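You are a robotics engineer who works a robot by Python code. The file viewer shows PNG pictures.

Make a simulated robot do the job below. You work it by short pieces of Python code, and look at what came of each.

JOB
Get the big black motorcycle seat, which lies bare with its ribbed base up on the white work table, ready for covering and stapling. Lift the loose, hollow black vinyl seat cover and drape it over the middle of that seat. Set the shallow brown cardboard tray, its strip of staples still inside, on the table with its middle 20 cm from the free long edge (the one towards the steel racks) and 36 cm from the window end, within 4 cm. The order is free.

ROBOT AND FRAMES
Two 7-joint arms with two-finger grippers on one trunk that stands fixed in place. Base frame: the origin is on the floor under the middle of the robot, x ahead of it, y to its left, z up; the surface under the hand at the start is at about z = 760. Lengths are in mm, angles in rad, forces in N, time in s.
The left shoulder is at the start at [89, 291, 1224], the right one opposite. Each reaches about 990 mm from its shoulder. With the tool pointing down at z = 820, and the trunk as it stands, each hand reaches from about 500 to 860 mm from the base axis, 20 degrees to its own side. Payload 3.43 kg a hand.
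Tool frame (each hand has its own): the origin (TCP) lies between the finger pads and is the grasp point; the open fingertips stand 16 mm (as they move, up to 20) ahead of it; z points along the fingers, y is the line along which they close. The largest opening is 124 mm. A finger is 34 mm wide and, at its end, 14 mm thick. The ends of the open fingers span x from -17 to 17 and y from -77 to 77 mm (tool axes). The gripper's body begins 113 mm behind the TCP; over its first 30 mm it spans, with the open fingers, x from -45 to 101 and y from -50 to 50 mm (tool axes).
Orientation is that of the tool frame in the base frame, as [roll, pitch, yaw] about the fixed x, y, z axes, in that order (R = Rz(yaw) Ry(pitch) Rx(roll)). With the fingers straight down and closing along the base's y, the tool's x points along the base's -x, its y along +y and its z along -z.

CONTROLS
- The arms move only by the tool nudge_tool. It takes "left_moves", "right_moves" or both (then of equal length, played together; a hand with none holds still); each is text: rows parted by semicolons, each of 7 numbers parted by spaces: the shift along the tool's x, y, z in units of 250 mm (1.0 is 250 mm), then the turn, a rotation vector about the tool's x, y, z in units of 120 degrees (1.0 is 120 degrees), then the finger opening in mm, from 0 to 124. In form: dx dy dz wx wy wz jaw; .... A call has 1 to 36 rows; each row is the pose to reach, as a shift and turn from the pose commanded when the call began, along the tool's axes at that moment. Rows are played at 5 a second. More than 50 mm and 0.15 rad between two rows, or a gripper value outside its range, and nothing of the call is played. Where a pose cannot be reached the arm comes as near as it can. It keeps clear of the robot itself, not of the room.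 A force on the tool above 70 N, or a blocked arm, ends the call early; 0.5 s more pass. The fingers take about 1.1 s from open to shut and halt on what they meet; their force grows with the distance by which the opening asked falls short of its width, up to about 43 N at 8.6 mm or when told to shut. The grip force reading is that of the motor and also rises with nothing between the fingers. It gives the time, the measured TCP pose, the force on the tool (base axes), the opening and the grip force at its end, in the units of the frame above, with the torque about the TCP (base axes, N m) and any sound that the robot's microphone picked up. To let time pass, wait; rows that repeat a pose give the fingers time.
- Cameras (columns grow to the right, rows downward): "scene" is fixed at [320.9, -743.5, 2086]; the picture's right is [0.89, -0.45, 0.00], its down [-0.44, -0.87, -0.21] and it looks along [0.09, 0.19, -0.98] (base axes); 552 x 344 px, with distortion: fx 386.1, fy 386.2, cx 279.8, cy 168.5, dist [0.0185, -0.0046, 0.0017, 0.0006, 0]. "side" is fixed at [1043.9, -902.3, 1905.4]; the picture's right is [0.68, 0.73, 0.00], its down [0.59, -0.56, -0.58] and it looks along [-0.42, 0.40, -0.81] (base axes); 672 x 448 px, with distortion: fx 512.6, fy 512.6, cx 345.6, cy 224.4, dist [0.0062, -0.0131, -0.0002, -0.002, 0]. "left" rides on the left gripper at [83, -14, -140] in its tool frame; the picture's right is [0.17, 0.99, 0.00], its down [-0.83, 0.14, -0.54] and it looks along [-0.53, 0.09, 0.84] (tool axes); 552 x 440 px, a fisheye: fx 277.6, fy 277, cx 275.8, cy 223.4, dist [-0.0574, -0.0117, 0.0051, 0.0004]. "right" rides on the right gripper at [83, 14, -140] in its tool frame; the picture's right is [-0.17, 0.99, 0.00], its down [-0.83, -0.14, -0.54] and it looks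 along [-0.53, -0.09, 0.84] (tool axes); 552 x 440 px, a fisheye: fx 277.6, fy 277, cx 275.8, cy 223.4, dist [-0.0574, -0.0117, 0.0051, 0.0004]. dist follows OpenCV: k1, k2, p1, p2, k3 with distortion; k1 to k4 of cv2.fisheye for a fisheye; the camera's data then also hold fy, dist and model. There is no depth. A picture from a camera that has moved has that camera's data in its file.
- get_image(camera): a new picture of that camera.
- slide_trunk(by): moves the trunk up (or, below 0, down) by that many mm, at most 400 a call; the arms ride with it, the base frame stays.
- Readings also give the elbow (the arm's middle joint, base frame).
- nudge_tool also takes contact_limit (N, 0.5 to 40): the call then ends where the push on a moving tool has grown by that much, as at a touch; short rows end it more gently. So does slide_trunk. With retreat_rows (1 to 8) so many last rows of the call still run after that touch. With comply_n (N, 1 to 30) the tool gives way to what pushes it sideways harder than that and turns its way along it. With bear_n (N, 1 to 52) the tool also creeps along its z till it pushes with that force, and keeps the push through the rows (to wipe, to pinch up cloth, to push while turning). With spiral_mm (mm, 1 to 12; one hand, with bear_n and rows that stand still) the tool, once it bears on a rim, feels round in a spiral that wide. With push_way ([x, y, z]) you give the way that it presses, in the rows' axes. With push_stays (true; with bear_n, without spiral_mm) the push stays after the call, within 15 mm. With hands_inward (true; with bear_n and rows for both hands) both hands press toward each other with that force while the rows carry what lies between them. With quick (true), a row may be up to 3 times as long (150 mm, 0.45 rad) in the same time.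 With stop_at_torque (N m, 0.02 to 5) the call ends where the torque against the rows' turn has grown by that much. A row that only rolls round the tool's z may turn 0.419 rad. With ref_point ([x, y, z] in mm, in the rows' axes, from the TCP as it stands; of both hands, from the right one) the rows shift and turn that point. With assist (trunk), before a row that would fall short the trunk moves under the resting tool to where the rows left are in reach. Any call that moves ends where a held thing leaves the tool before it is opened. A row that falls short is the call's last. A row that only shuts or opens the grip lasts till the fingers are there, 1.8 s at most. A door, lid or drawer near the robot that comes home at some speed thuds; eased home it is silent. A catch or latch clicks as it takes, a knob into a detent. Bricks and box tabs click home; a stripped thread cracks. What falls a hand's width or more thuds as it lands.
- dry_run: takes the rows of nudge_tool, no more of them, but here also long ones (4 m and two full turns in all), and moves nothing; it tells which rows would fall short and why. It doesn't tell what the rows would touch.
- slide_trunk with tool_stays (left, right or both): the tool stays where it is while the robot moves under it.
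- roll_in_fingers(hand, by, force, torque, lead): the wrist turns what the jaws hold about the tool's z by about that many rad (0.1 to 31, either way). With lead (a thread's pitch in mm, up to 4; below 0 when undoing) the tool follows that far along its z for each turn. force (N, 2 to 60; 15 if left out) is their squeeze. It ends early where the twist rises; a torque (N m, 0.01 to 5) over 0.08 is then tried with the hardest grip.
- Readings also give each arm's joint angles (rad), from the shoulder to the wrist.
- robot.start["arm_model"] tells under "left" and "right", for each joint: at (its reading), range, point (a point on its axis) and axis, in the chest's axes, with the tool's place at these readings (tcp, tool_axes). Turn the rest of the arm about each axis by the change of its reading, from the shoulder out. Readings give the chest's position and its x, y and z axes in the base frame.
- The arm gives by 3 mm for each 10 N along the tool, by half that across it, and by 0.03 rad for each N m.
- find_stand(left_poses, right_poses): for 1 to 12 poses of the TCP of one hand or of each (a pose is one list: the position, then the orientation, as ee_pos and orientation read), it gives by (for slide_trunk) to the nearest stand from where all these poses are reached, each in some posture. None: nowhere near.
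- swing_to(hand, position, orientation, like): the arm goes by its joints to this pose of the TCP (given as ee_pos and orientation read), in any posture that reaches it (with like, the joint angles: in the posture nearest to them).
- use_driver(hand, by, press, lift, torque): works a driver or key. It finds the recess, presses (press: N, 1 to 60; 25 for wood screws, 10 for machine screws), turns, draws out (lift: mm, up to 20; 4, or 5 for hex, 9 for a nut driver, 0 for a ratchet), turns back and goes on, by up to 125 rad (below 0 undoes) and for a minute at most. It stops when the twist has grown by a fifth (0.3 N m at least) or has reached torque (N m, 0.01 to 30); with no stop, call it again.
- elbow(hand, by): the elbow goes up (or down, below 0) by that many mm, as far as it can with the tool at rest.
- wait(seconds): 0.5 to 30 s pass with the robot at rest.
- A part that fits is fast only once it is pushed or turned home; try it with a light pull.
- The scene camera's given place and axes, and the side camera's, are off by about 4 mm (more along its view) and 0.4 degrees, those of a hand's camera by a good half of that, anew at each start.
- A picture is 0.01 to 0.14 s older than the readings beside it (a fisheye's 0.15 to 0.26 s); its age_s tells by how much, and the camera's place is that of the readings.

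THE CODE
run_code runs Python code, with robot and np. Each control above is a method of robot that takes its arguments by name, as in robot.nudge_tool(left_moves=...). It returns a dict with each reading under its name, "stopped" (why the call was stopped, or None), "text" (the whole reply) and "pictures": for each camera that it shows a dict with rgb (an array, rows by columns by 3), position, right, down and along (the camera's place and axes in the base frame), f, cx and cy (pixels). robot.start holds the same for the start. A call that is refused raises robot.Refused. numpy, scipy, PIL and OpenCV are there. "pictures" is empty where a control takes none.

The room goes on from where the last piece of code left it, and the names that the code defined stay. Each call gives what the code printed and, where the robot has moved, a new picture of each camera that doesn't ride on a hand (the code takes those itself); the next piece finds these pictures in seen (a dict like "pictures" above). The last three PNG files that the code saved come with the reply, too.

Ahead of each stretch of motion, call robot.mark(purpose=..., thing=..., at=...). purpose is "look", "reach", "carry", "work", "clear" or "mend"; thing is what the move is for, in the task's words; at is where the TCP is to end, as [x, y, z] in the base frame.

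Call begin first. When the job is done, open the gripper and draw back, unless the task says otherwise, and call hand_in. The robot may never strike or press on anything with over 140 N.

Request:
begin()

```text
The code runs in /workdir/runs/start0.
time: 0.0
left_ee_pos: [428.0, -69.8, 1182.1]
left_orientation: [-3.14, 0.001, -3.14]
left_ft_force: [-0.2, -0.4, 0.1]
left_torque: [0.02, -0.03, 0.01]
left_gripper_width: 124.0
left_grasp_force: 0.0
left_joint angles: [2.89, -0.115, -1.592, 1.548, -1.459, 0.756, -3.011]
left_elbow: [363.7, 214.0, 1486.3]
right_ee_pos: [395.4, -589.8, 1202.3]
right_orientation: [3.141, 0.0, -3.141]
right_ft_force: [-0.2, -1.1, -0.5]
right_torque: [0.0, 0.0, 0.04]
right_gripper_width: 124.0
right_grasp_force: 0.0
right_joint angles: [0.618, 2.367, 0.026, 1.787, -1.459, 0.794, 1.82]
right_elbow: [104.0, -560.2, 1498.5]
trunk travel left (down, up): [-379.0, 212.0]
chest position: [72.9, 0.0, 1234.8]
chest axes: [[0.8485, 0.0, -0.5291], [0.0, 1.0, 0.0], [0.5291, 0.0, 0.8485]]
at 0 s; pictures: scene, side
```

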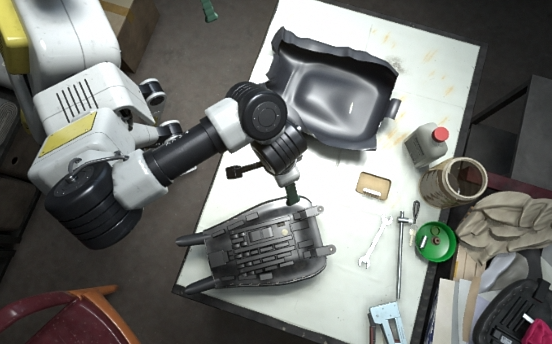

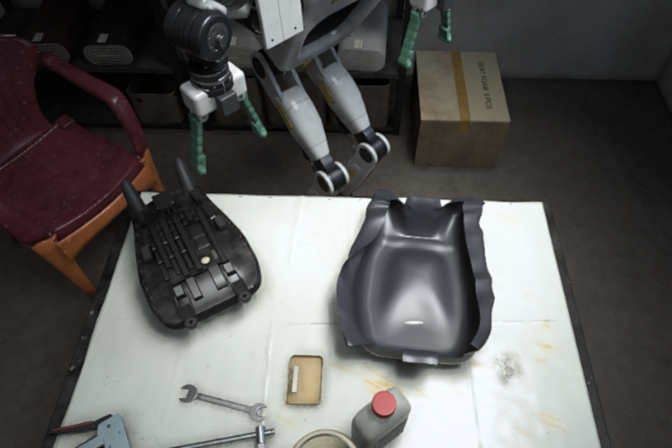

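```python
from PIL import Image
import cv2, json
print(robot.start.keys())
print(robot.start['text'][:200])
print(robot.start['arm_model'])
P={}
for c in ['scene','side','left','right']:
    r=robot.get_image(camera=c)
    P[c]=r['pictures'][c]
    print(c,{k:v for k,v in P[c].items() if k!='rgb'})
def save(p,name,s=2,box=None):
    im=Image.fromarray(p['rgb'] if isinstance(p,dict) else p)
    if box: im=im.crop(box)
    im=im.resize((int(im.width*s),int(im.height*s)),Image.LANCZOS); im.save(name)
save(P['scene'],'scene.png',3);save(P['side'],'side.png',2.5)
save(np.hstack([P['left']['rgb'],P['right']['rgb']]),'hands.png',1.7)
```

```text
dict_keys(['stopped', 'text', 'time', 'left_ee_pos', 'left_orientation', 'left_ft_force', 'left_torque', 'left_gripper_width', 'left_grasp_force', 'left_joint angles', 'left_elbow', 'right_ee_pos', 'right_orientation', 'right_ft_force', 'right_torque', 'right_gripper_width', 'right_grasp_force', 'right_joint angles', 'right_elbow', 'trunk travel left (down, up)', 'chest position', 'chest axes', 'pictures', 'arm_model'])
time: 0.0
left_ee_pos: [428.0, -69.8, 1182.1]
left_orientation: [-3.14, 0.001, -3.14]
left_ft_force: [-0.2, -0.4, 0.1]
left_torque: [0.02, -0.03, 0.01]
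left_gripper_width: 124.0
left_grasp_force: 0.0

{'left': {'at': [2.89009, -0.11554, -1.59157, 1.54776, -1.45997, 0.7559, -3.00999], 'range': [[-1.15192, 2.96706], [-0.40143, 2.56563], [-2.56563, 2.56563], [0.03491, 2.51327], [-1.46608, 1.46608], [-2.00713, 2.00713], [-3.00197, 3.00197]], 'point': [[20.0, 216.0, 0.0], [20.0, 291.0, 0.0], [48.5, 277.7, 111.1], [114.8, 214.7, 366.5], [122.0, -62.0, 371.4], [199.3, -69.2, 350.9], [228.5, -69.3, 304.3]], 'axis': [[0.0, -1.0, 0.0], [-0.9685, 0.0, 0.2489], [-0.2472, 0.1153, -0.9621], [0.9689, 0.0206, -0.2465], [-0.2473, 0.0924, -0.9645], [0.1101, 0.9917, 0.0668], [-0.5308, 0.0019, 0.8475]], 'slides': [False, False, False, False, False, False, False], 'tcp': [329.3, -69.6, 143.3], 'tool_axes': [[-0.8475, -0.0025, -0.5308], [-0.0012, 1.0, -0.0029], [0.5308, -0.0019, -0.8475]]}, 'right': {'at': [0.61697, 2.36719, 0.02705, 1.78809, -1.45997, 0.79482, 1.8209], 'range': [[-1.15192, 2.96706], [-0.40143, 2.56563], [-2.56563, 2.56563], [0.03491, 2.51327], [-1.46608, 1.46608], [-2.00713, 2.00713], [-3.00197, 3.00197]], 'point': [[20.0, -216.1, 0.0], [20.0, -291.0, 0.0], [-27.8, -371.7, 67.3], [-113.3, -559.4, 243.4], [119.7, -534.6, 390.7], [161.5, -590.1, 350.5], [190.6, -590.1, 303.8]], 'axis': [[0.0, -1.0, 0.0], [-0.8156, 0.0, -0.5786], [-0.4136, -0.6992, 0.5831], [-0.4265, 0.7146, 0.5545], [-0.2305, -0.6786, 0.6974], [0.8221, 0.2476, 0.5127], [0.5292, 0.0001, -0.8485]], 'slides': [False, False, False, False, False, False, False], 'tcp': [291.2, -590.1, 142.6], 'tool_axes': [[-0.8485, 0.0, -0.5292], [-0.0001, 1.0, 0.0001], [0.5292, 0.0001, -0.8485]]}}
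scene {'position': array([ 320.9, -743.5, 2086. ]), 'right': array([ 0.8917, -0.4526,  0.    ]), 'down': array([-0.4426, -0.872 , -0.209 ]), 'along': array([ 0.0946,  0.1864, -0.9779]), 'f': 386.1, 'cx': 279.8, 'cy': 168.5, 'fy': 386.2, 'dist': array([ 0.0185, -0.0046,  0.0017,  0.0006,  0.    ]), 'model': 'radial', 'age_s': 0.035}
side {'position': array([1043.9, -902.3, 1905.4]), 'right': array([0.684 , 0.7294, 0.    ]), 'down': array([ 0.5939, -0.5569, -0.5807]), 'along': array([-0.4236,  0.3972, -0.8141]), 'f': 512.6, 'cx': 345.6, 'cy': 224.4, 'fy': 512.6, 'dist': array([ 0.0062, -0.0131, -0.0002, -0.002 ,  0.    ]), 'model': 'radial', 'age_s': 0.022}
left {'position': array([ 343.5,  -83.7, 1323. ]), 'right': array([-0.1675,  0.9859, -0.0038]), 'down': array([0.8291, 0.1429, 0.5405]), 'along': array([ 0.5334,  0.0874, -0.8414]), 'f': 277.6, 'cx': 275.8, 'cy': 223.4, 'fy': 277.0, 'dist': array([-0.0574, -0.0117,  0.0051,  0.0004]), 'model': 'fisheye', 'age_s': 0.207}
right {'position': array([ 312.2, -578.4, 1341.8]), 'right': array([ 0.1674,  0.9859, -0.0012]), 'down': array([ 0.8307, -0.1403,  0.5387]), 'along': array([ 0.531 , -0.0911, -0.8425]), 'f': 277.6, 'cx': 275.8, 'cy': 223.4, 'fy': 277.0, 'dist': array([-0.0574, -0.0117,  0.0051,  0.0004]), 'model': 'fisheye', 'age_s': 0.21}
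at 0 s; pictures: scene.png, side.png, hands.png
```

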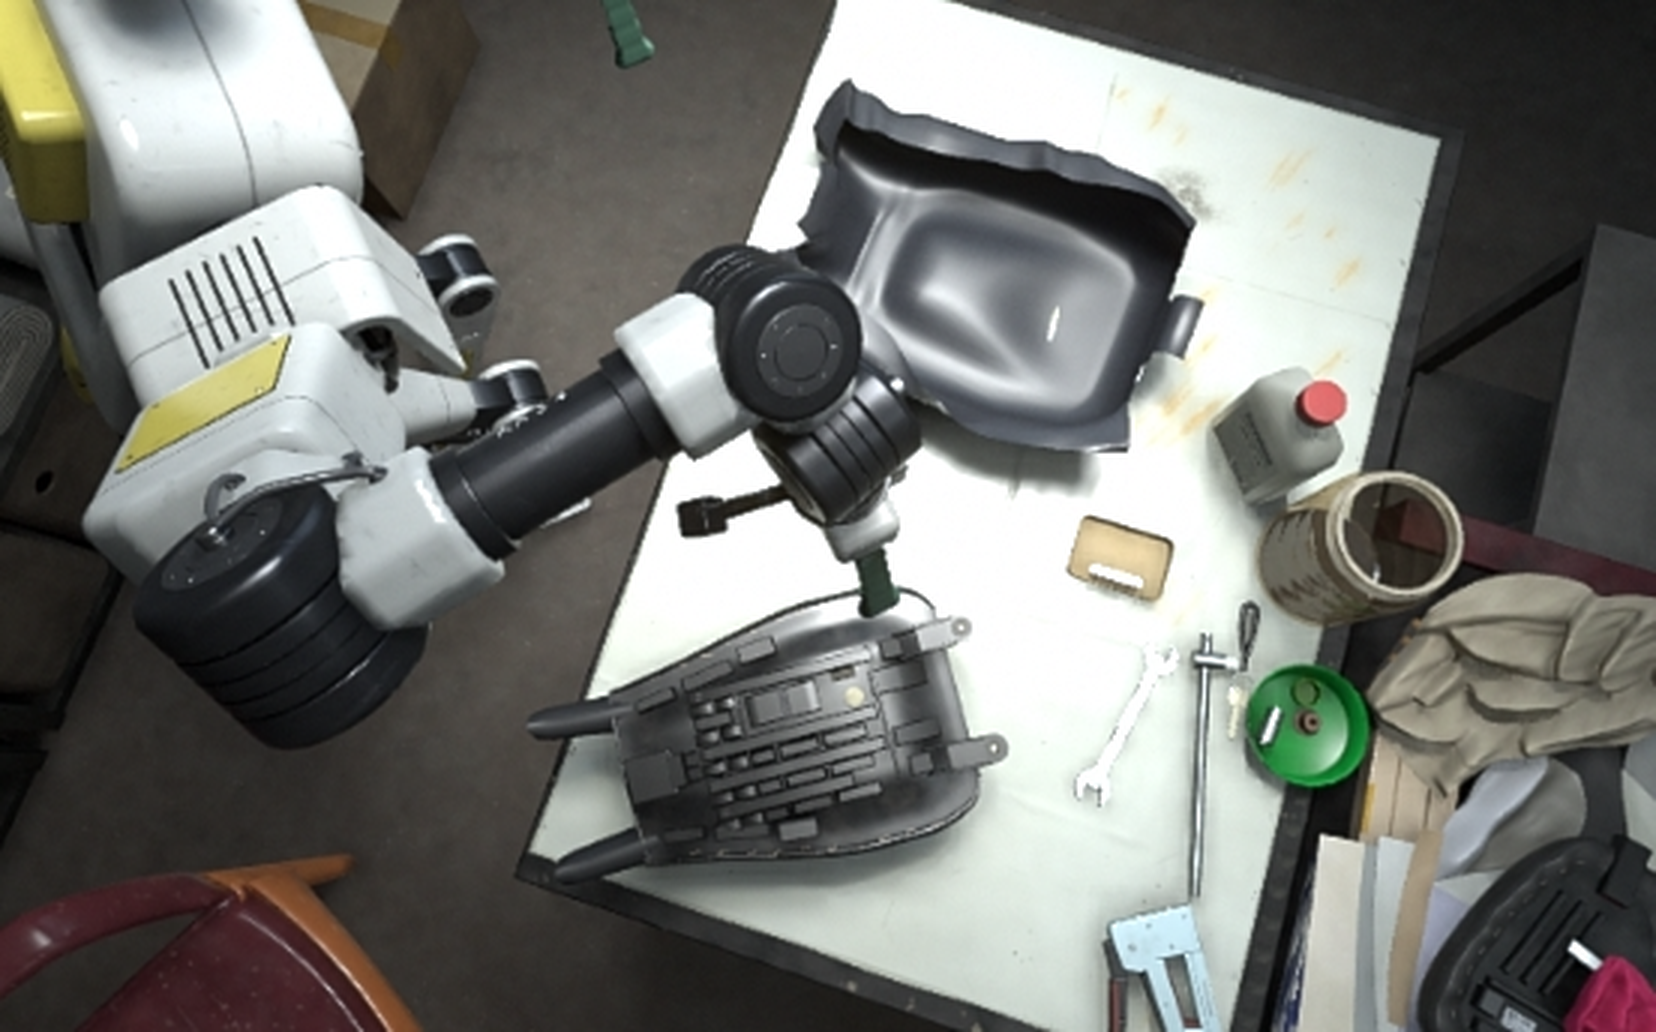

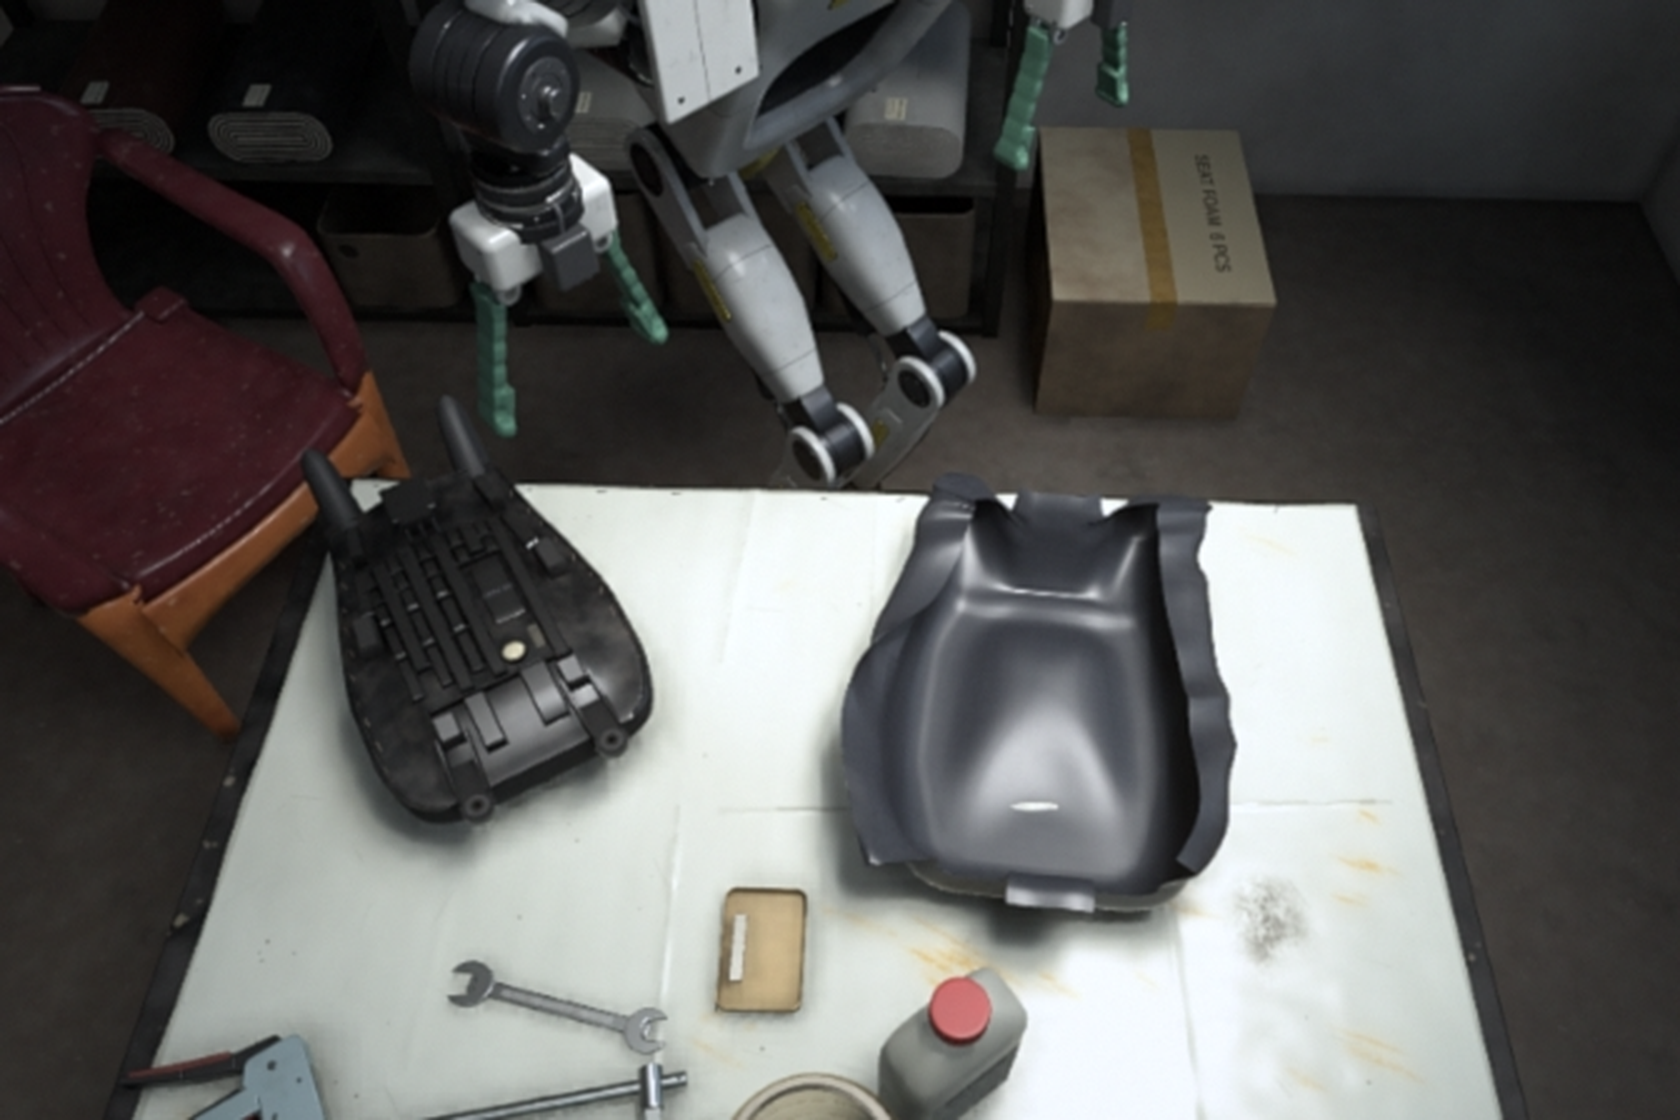

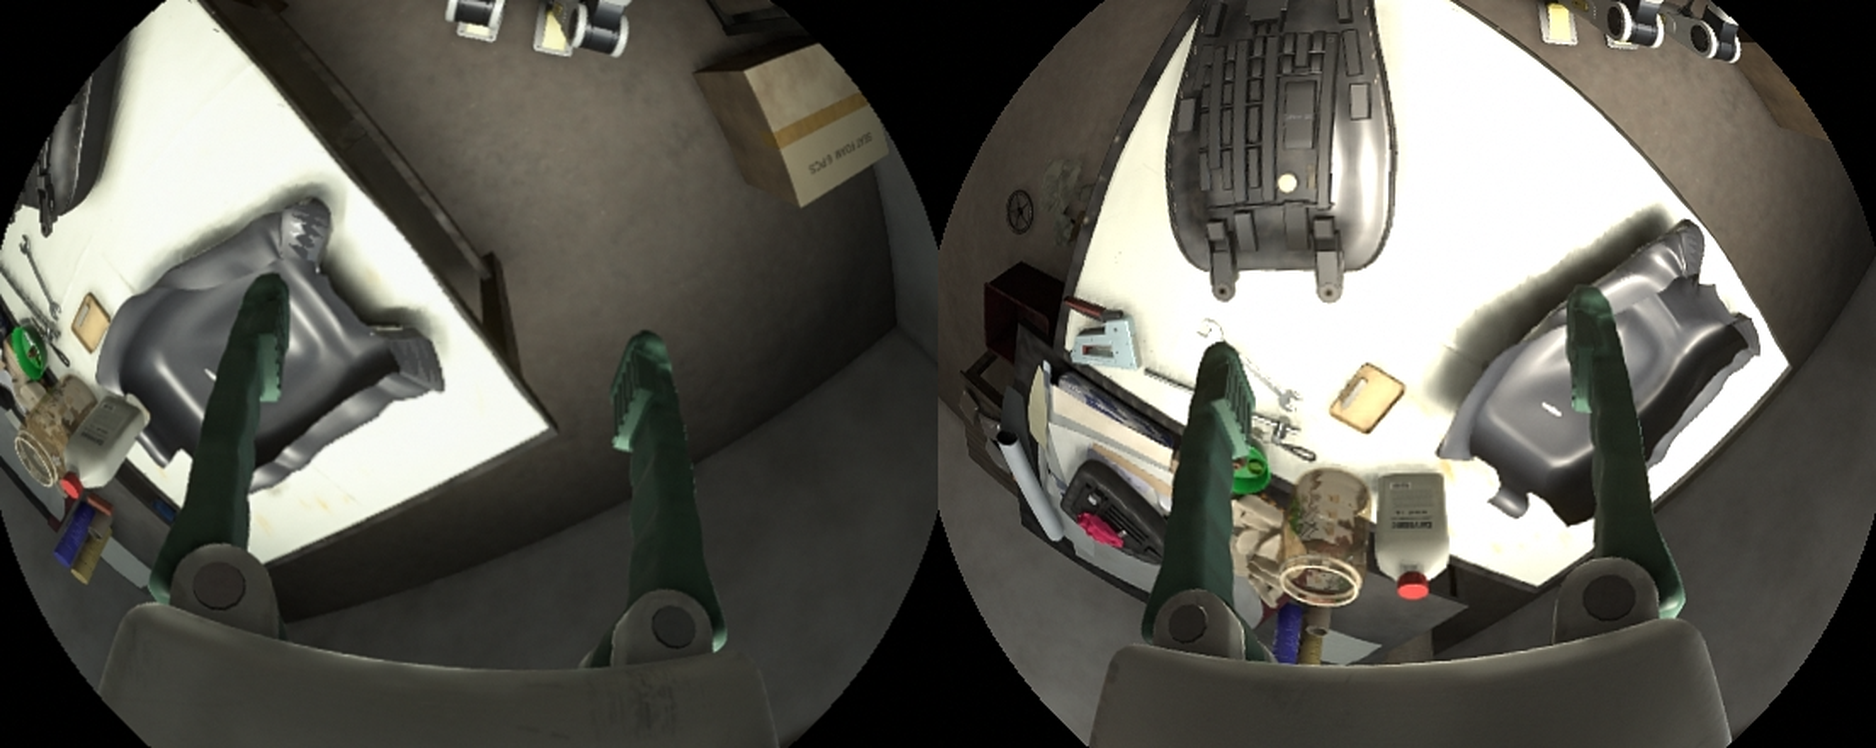

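```python
from scipy.spatial.transform import Rotation as Rot
def KD(p): return np.array([[p['f'],0,p['cx']],[0,p['fy'],p['cy']],[0,0,1.]]),np.array(p['dist'],float)
def RC(p): return np.array([p['right'],p['down'],p['along']],float)
def ray(p,uv):
    K,D=KD(p); a=np.array(uv,float).reshape(-1,1,2)
    n=(cv2.fisheye.undistortPoints(a,K,D) if p['model']=='fisheye' else cv2.undistortPoints(a,K,D)).reshape(-1,2)
    d=np.c_[n,np.ones(len(n))]@RC(p); d/=np.linalg.norm(d,axis=1)[:,None]
    return d[0] if np.ndim(uv)==1 else d
def onz(p,uv,z):
    d=ray(p,uv); o=np.array(p['position']); 
    return o+d*((z-o[2])/d[...,2])[...,None] if np.ndim(uv)>1 else o+d*(z-o[2])/d[2]
def proj(p,X):
    X=np.array(X,float); c=(X.reshape(-1,3)-p['position'])@RC(p).T
    K,D=KD(p)
    if p['model']=='fisheye':
        r=np.hypot(c[:,0],c[:,1])+1e-9; th=np.arctan2(r,c[:,2]); td=th*(1+D[0]*th**2+D[1]*th**4+D[2]*th**6+D[3]*th**8)
        uv=np.c_[K[0,0]*td*c[:,0]/r+K[0,2],K[1,1]*td*c[:,1]/r+K[1,2]]
    else:
        x=c[:,0]/c[:,2];y=c[:,1]/c[:,2];r2=x*x+y*y;g=1+D[0]*r2+D[1]*r2**2+D[4]*r2**3
        uv=np.c_[K[0,0]*(x*g+2*D[2]*x*y+D[3]*(r2+2*x*x))+K[0,2],K[1,1]*(y*g+D[2]*(r2+2*y*y)+2*D[3]*x*y)+K[1,2]]
    return uv[0] if X.ndim==1 else uv
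def tri(obs):
    A=np.zeros((3,3));b=np.zeros(3)
    for p,uv in obs:
        d=ray(p,uv);M=np.eye(3)-np.outer(d,d);A+=M;b+=M@p['position']
    X=np.linalg.solve(A,b)
    return X,[np.round(proj(p,X)-uv,1) for p,uv in obs]
np.set_printoptions(precision=1,suppress=True)
def S(uv,s): return (np.array(uv,float)+0.5)/s-0.5
sc,sd,L,Rr=P['scene'],P['side'],P['left'],P['right']
print(tri([(sd,S((1357,505),2.5)),(L,S((549,429),1.7)),(Rr,S((1788-938.4,366),1.7))]))
print(tri([(sc,S((1440,140),3)),(Rr,S((1537-938.4,585),1.7))]))
for n,p,uv in [('near right outer',sc,S((515,878),3)),('far left outer',sc,S((1465,132),3)),('far left white',sc,S((1440,140),3)),('edge',sc,S((833,0),3)),('near left outer',sd,S((1378,505),2.5)),('edge',sd,S((520,482),2.5)),('left end',sd,S((1520,1118),2.5)),('right end',sd,S((105,1118),2.5)),('right end',sd,S((300,560),2.5)),('right end',sc,S((950,1030),3))]:
    print(n,onz(p,uv,760))
# brightened
def bright(p,g=0.45): return (255*(p['rgb']/255.)**g).astype(np.uint8)
save(bright(L),'a.png',3);save(bright(Rr),'b.png',3);save(bright(sd),'c.png',2)
```

```text
(array([772.5, 114. , 758.4]), [array([-1.1,  1.1]), array([0.5, 1. ]), array([ 0.5, -0.2])])
(array([1341.5, -418. ,  739.8]), [array([1.2, 2.7]), array([2.6, 0.1])])
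near right outer [ -55.2 -699.3  760. ]
far left outer [1361.8 -416.4  760. ]
far left white [1328.3 -411.5  760. ]
edge [742.8 109.1 760. ]
near left outer [789.  135.8 760. ]
edge [  95.6 -554.9  760. ]
left end [1243.5 -334.   760. ]
right end [  431.  -1197.9   760. ]
right end [  23.2 -793.1  760. ]
right end [  295.7 -1050.    760. ]
at 0 s; pictures: a.png, b.png, c.png
```

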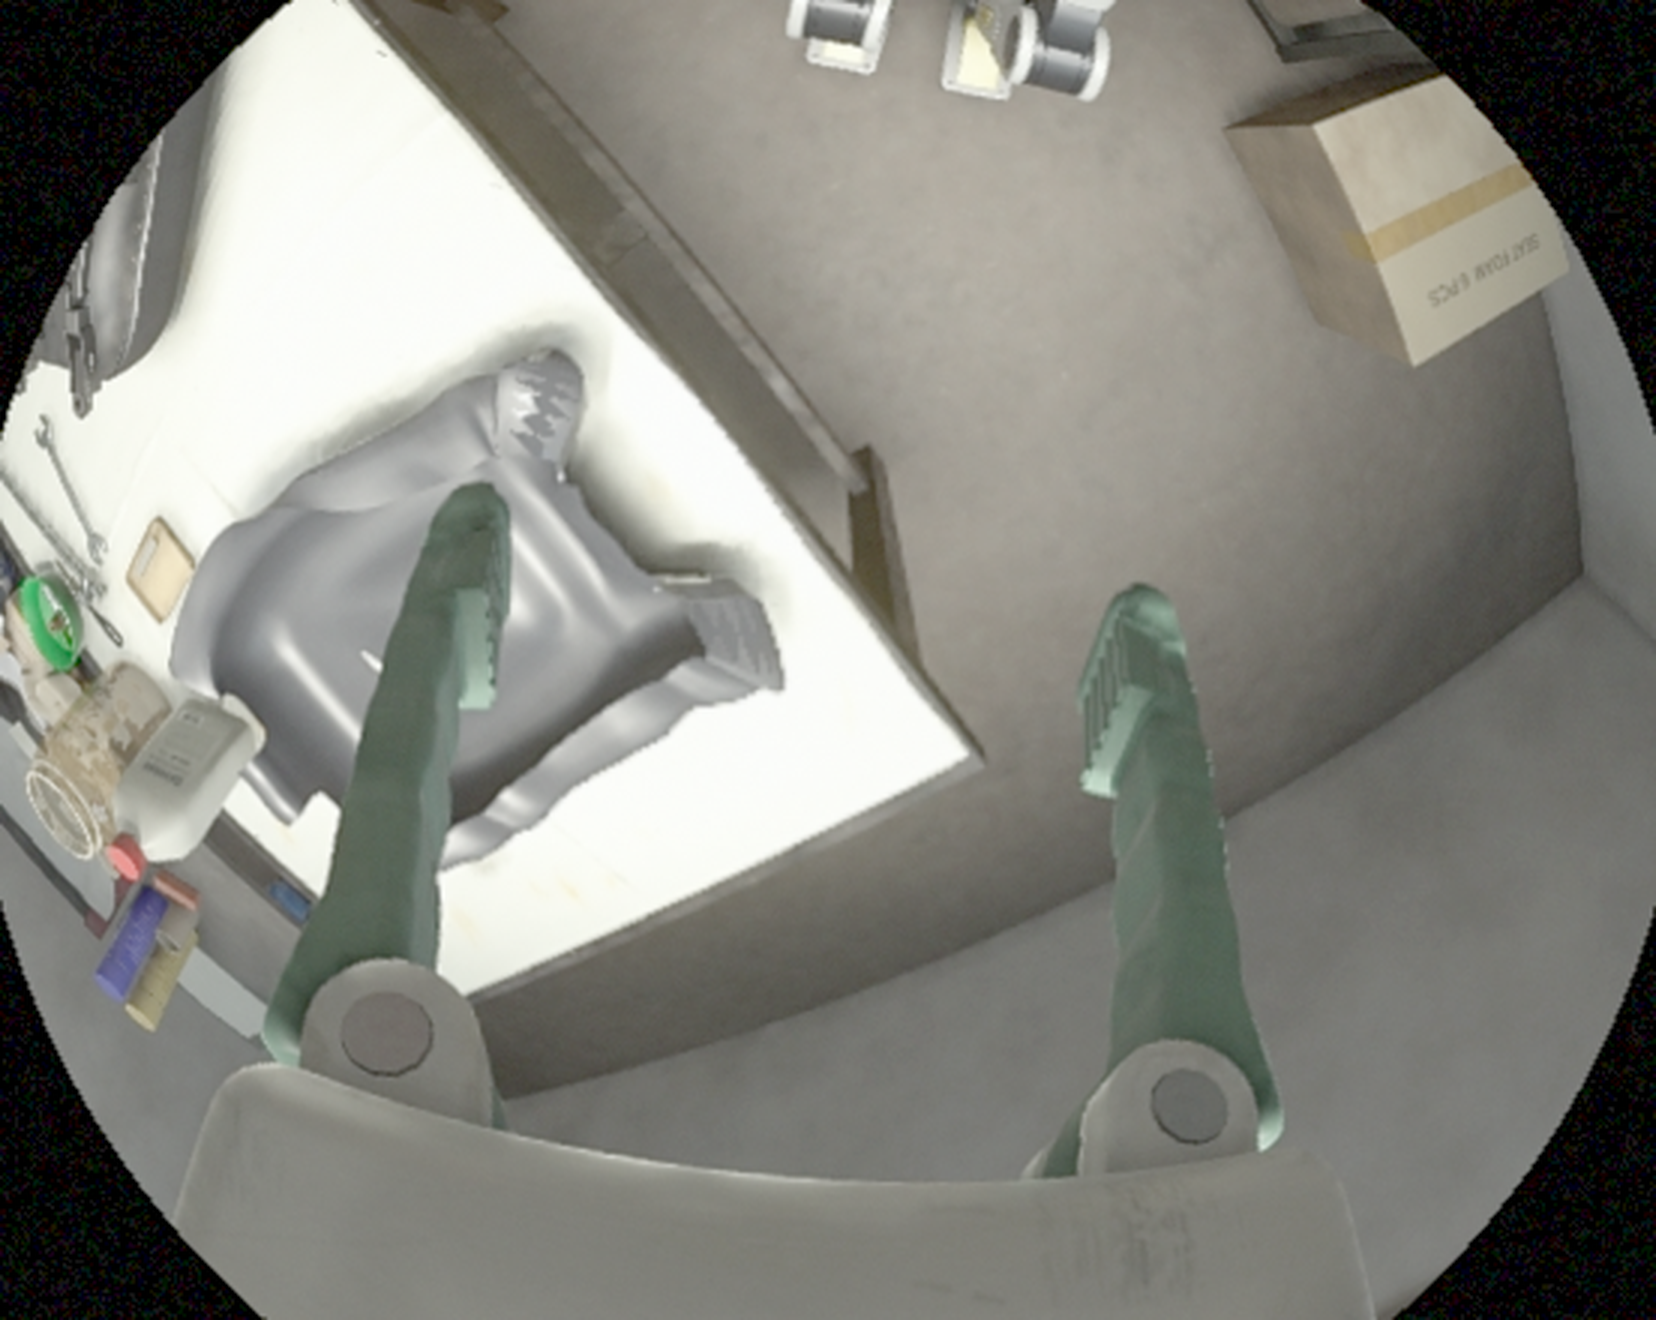

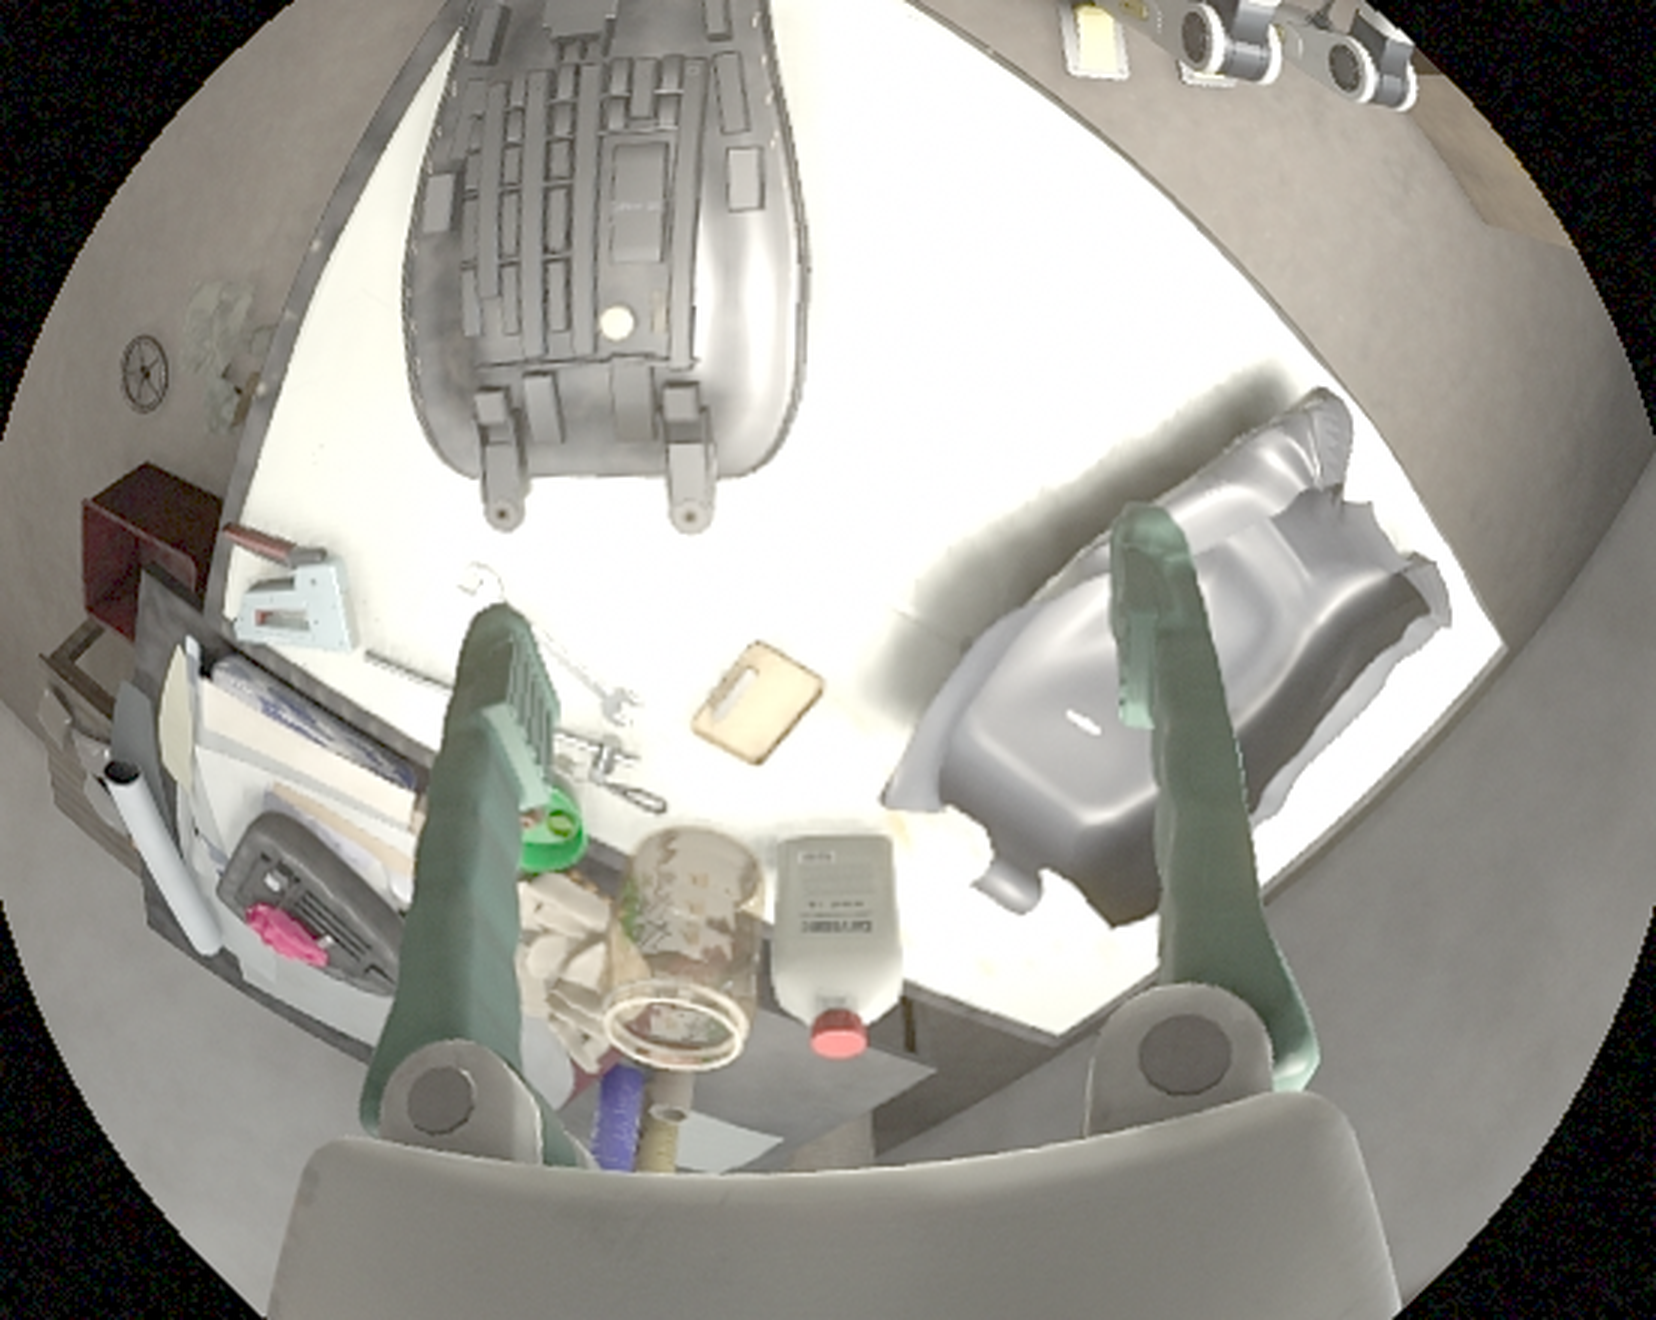

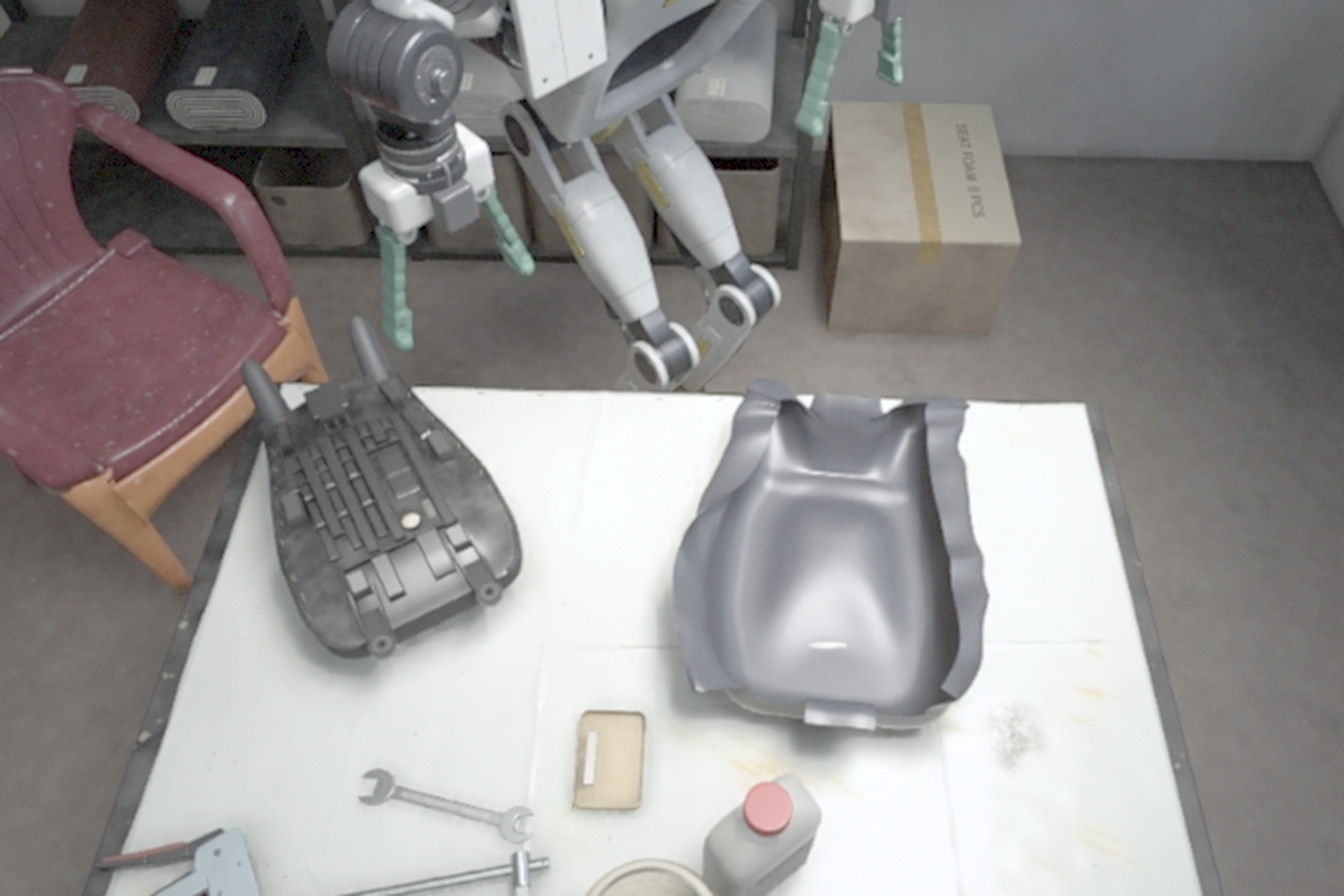

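```python
ang=np.radians(44.8); U=np.array([np.cos(ang),np.sin(ang),0]); V=np.array([np.sin(ang),-np.cos(ang),0]); O=np.array([-55,-701,0.])
def T2B(u,v,z): 
    return O+np.multiply.outer(u,U)+np.multiply.outer(v,V)+np.multiply.outer(z+0*np.asarray(u),[0,0,1.])
def B2T(X): X=np.array(X,float); return np.stack([(X-O)@U,(X-O)@V,X[...,2]],-1)
def ortho(p,z,ur=(-100,1300),vr=(-150,850),s=1.0,g=0.6,grid=100):
    us=np.arange(ur[0],ur[1],1/s); vs=np.arange(vr[0],vr[1],1/s)
    uu,vv=np.meshgrid(us,vs); X=T2B(uu.ravel(),vv.ravel(),z); q=proj(p,X).reshape(*uu.shape,2).astype(np.float32)
    im=cv2.remap(bright(p,g),q[...,0],q[...,1],cv2.INTER_CUBIC)
    ov=im.copy()
    for u in range(int(np.ceil(ur[0]/grid))*grid,ur[1],grid):
        x=int((u-ur[0])*s);cv2.line(ov,(x,0),(x,im.shape[0]),(255,0,0),1)
    for v in range(int(np.ceil(vr[0]/grid))*grid,vr[1],grid):
        y=int((v-vr[0])*s);cv2.line(ov,(0,y),(im.shape[1],y),(255,0,0),1)
    im=cv2.addWeighted(im,0.65,ov,0.35,0)
    for u in range(int(np.ceil(ur[0]/grid))*grid,ur[1],grid):
        cv2.putText(im,str(u),(int((u-ur[0])*s)+2,12),0,0.4,(255,60,0),1)
    for v in range(int(np.ceil(vr[0]/grid))*grid,vr[1],grid):
        cv2.putText(im,str(v),(2,int((v-vr[0])*s)-2),0,0.4,(255,60,0),1)
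    return im
save(ortho(sc,760),'a.png',1);save(ortho(sd,760),'b.png',1);save(ortho(Rr,760),'c.png',1)
def t(name,*obs):
    X,e=tri(list(obs)); print(name,X,B2T(X),e)
t('seat dot',(sc,S((854,695),3)),(sd,S((513,651),2.5)),(Rr,S((617,322),3)))
t('seat lug L',(sc,S((961,627),3)),(sd,S((611,740),2.5)),(Rr,S((690,516),3)))
t('seat lug R',(sc,S((995,748),3)),(sd,S((477,805),2.5)),(Rr,S((502,513),3)))
t('seat horn L',(sc,S((530,724),3)),(sd,S((447,398),2.5)))
t('seat horn R',(sc,S((556,876),3)),(sd,S((310,453),2.5)))
t('seat tongue',(sc,S((645,775),3)),(sd,S((411,500),2.5)))
t('cover mark',(sc,S((1054,323),3)),(sd,S((1035,806),2.5)),(Rr,S((1083,722),3)))
t('cover corner far right',(sc,S((1128,449),3)),(sd,S((870,864),2.5)),(Rr,S((884,803),3)))
t('cover tab l',(sc,S((1203,300),3)),(sd,S((1093,911),2.5)),(Rr,S((1030,912),3)))
t('cover tab r',(sc,S((1182,358),3)),(sd,S((1006,904),2.5)),(Rr,S((974,884),3)))
t('cover near left',(sc,S((850,79),3)),(sd,S((1211,501),2.5)),(L,S((783,688),3)))
t('cover far left',(sc,S((1196,223),3)),(sd,S((1195,873),2.5)))
t('cover near right',(sd,S((945,475),2.5)),(L,S((555,350),3)),(Rr,S((1320,390),3)))
t('bottle cap',(sc,S((1322,401),3)),(sd,S((960,1008),2.5)),(Rr,S((838,1040),3)))
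t('tray c1',(sc,S((1084,516),3)),(sd,S((806,888),2.5)),(Rr,S((826,684),3)))
t('tray c2',(sc,S((1176,541),3)),(sd,S((802,1012),2.5)),(Rr,S((757,768),3)))
t('tray c3',(sc,S((1160,603),3)),(sd,S((715,1010),2.5)),(Rr,S((688,728),3)))
t('tray c4',(sc,S((1065,573),3)),(sd,S((724,887),2.5)),(Rr,S((755,638),3)))
```

```text
seat dot [ 356.9 -705.   875.3] [289.5 293.  875.3] [array([0.2, 3.1]), array([ 2.1, -1.6]), array([2. , 1.4])]
seat lug L [ 489.6 -692.5  863.3] [392.4 377.7 863.3] [array([0.1, 3. ]), array([ 2. , -1.3]), array([2.2, 1.4])]
seat lug R [ 461.2 -816.8  864.1] [284.7 446.  864.1] [array([-0.2,  2.9]), array([ 2. , -1.3]), array([1.7, 1.7])]
seat horn L [  52.8 -579.1  888.3] [162.4 -10.5 888.3] [array([0.4, 1.8]), array([ 2. , -0.9])]
seat horn R [  15.2 -724.4  881. ] [ 33.3  66.1 881. ] [array([0.3, 1.5]), array([ 1.7, -0.7])]
seat tongue [ 132.8 -677.3  871.6] [150.  115.6 871.6] [array([0.5, 2. ]), array([ 2.3, -1.1])]
cover mark [ 775.2 -417.4  760.8] [788.9 383.8 760.8] [array([-0.1,  3.6]), array([ 2.2, -0.4]), array([2.6, 1.1])]
cover corner far right [ 740.  -604.2  868.2] [632.3 491.5 868.2] [array([-0.3,  3.1]), array([ 2.3, -0.8]), array([1.8, 1.3])]
cover tab l [ 898.5 -493.3  866.9] [822.9 524.5 866.9] [array([-0.7,  3.4]), array([ 3.9, -1.3]), array([0.6, 1. ])]
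cover tab r [ 844.2 -542.4  869.2] [749.8 521.  869.2] [array([-0.1,  3.3]), array([ 3.7, -1.7]), array([0.8, 0.7])]
cover near left [680.6 -55.9 837.1] [976.5  60.6 837.1] [array([-0.5,  3.5]), array([ 0.4, -0.9]), array([2.4, 4.1])]
cover far left [ 935.6 -412.   881.9] [906.5 492.9 881.9] [array([0.2, 2.3]), array([ 3. , -1.9])]
cover near right [ 457.2 -238.9  824.9] [689.1  33.1 824.9] [array([-1.7,  1.4]), array([0.2, 1.9]), array([ 2. , -0.9])]
bottle cap [ 895.3 -663.7  981.9] [700.6 643.1 981.9] [array([0. , 3.9]), array([ 2.6, -0.9]), array([2.5, 1.1])]
tray c1 [ 687.7 -638.6  773.6] [571.  479.1 773.6] [array([-0.4,  2.8]), array([ 1.1, -0.3]), array([2.5, 1.5])]
tray c2 [ 768.1 -713.7  770.9] [575.1 589.  770.9] [array([-0.1,  3.3]), array([ 1.5, -0.8]), array([2.7, 1.4])]
tray c3 [ 715.5 -766.2  770. ] [500.7 589.2 770. ] [array([-0.4,  3.1]), array([ 2.2, -1. ]), array([1.8, 1.5])]
tray c4 [ 635.5 -688.7  772.2] [498.6 477.8 772.2] [array([-0.2,  3.4]), array([ 2.5, -1.2]), array([1.9, 1.6])]
at 0 s; pictures: a.png, b.png, c.png
```

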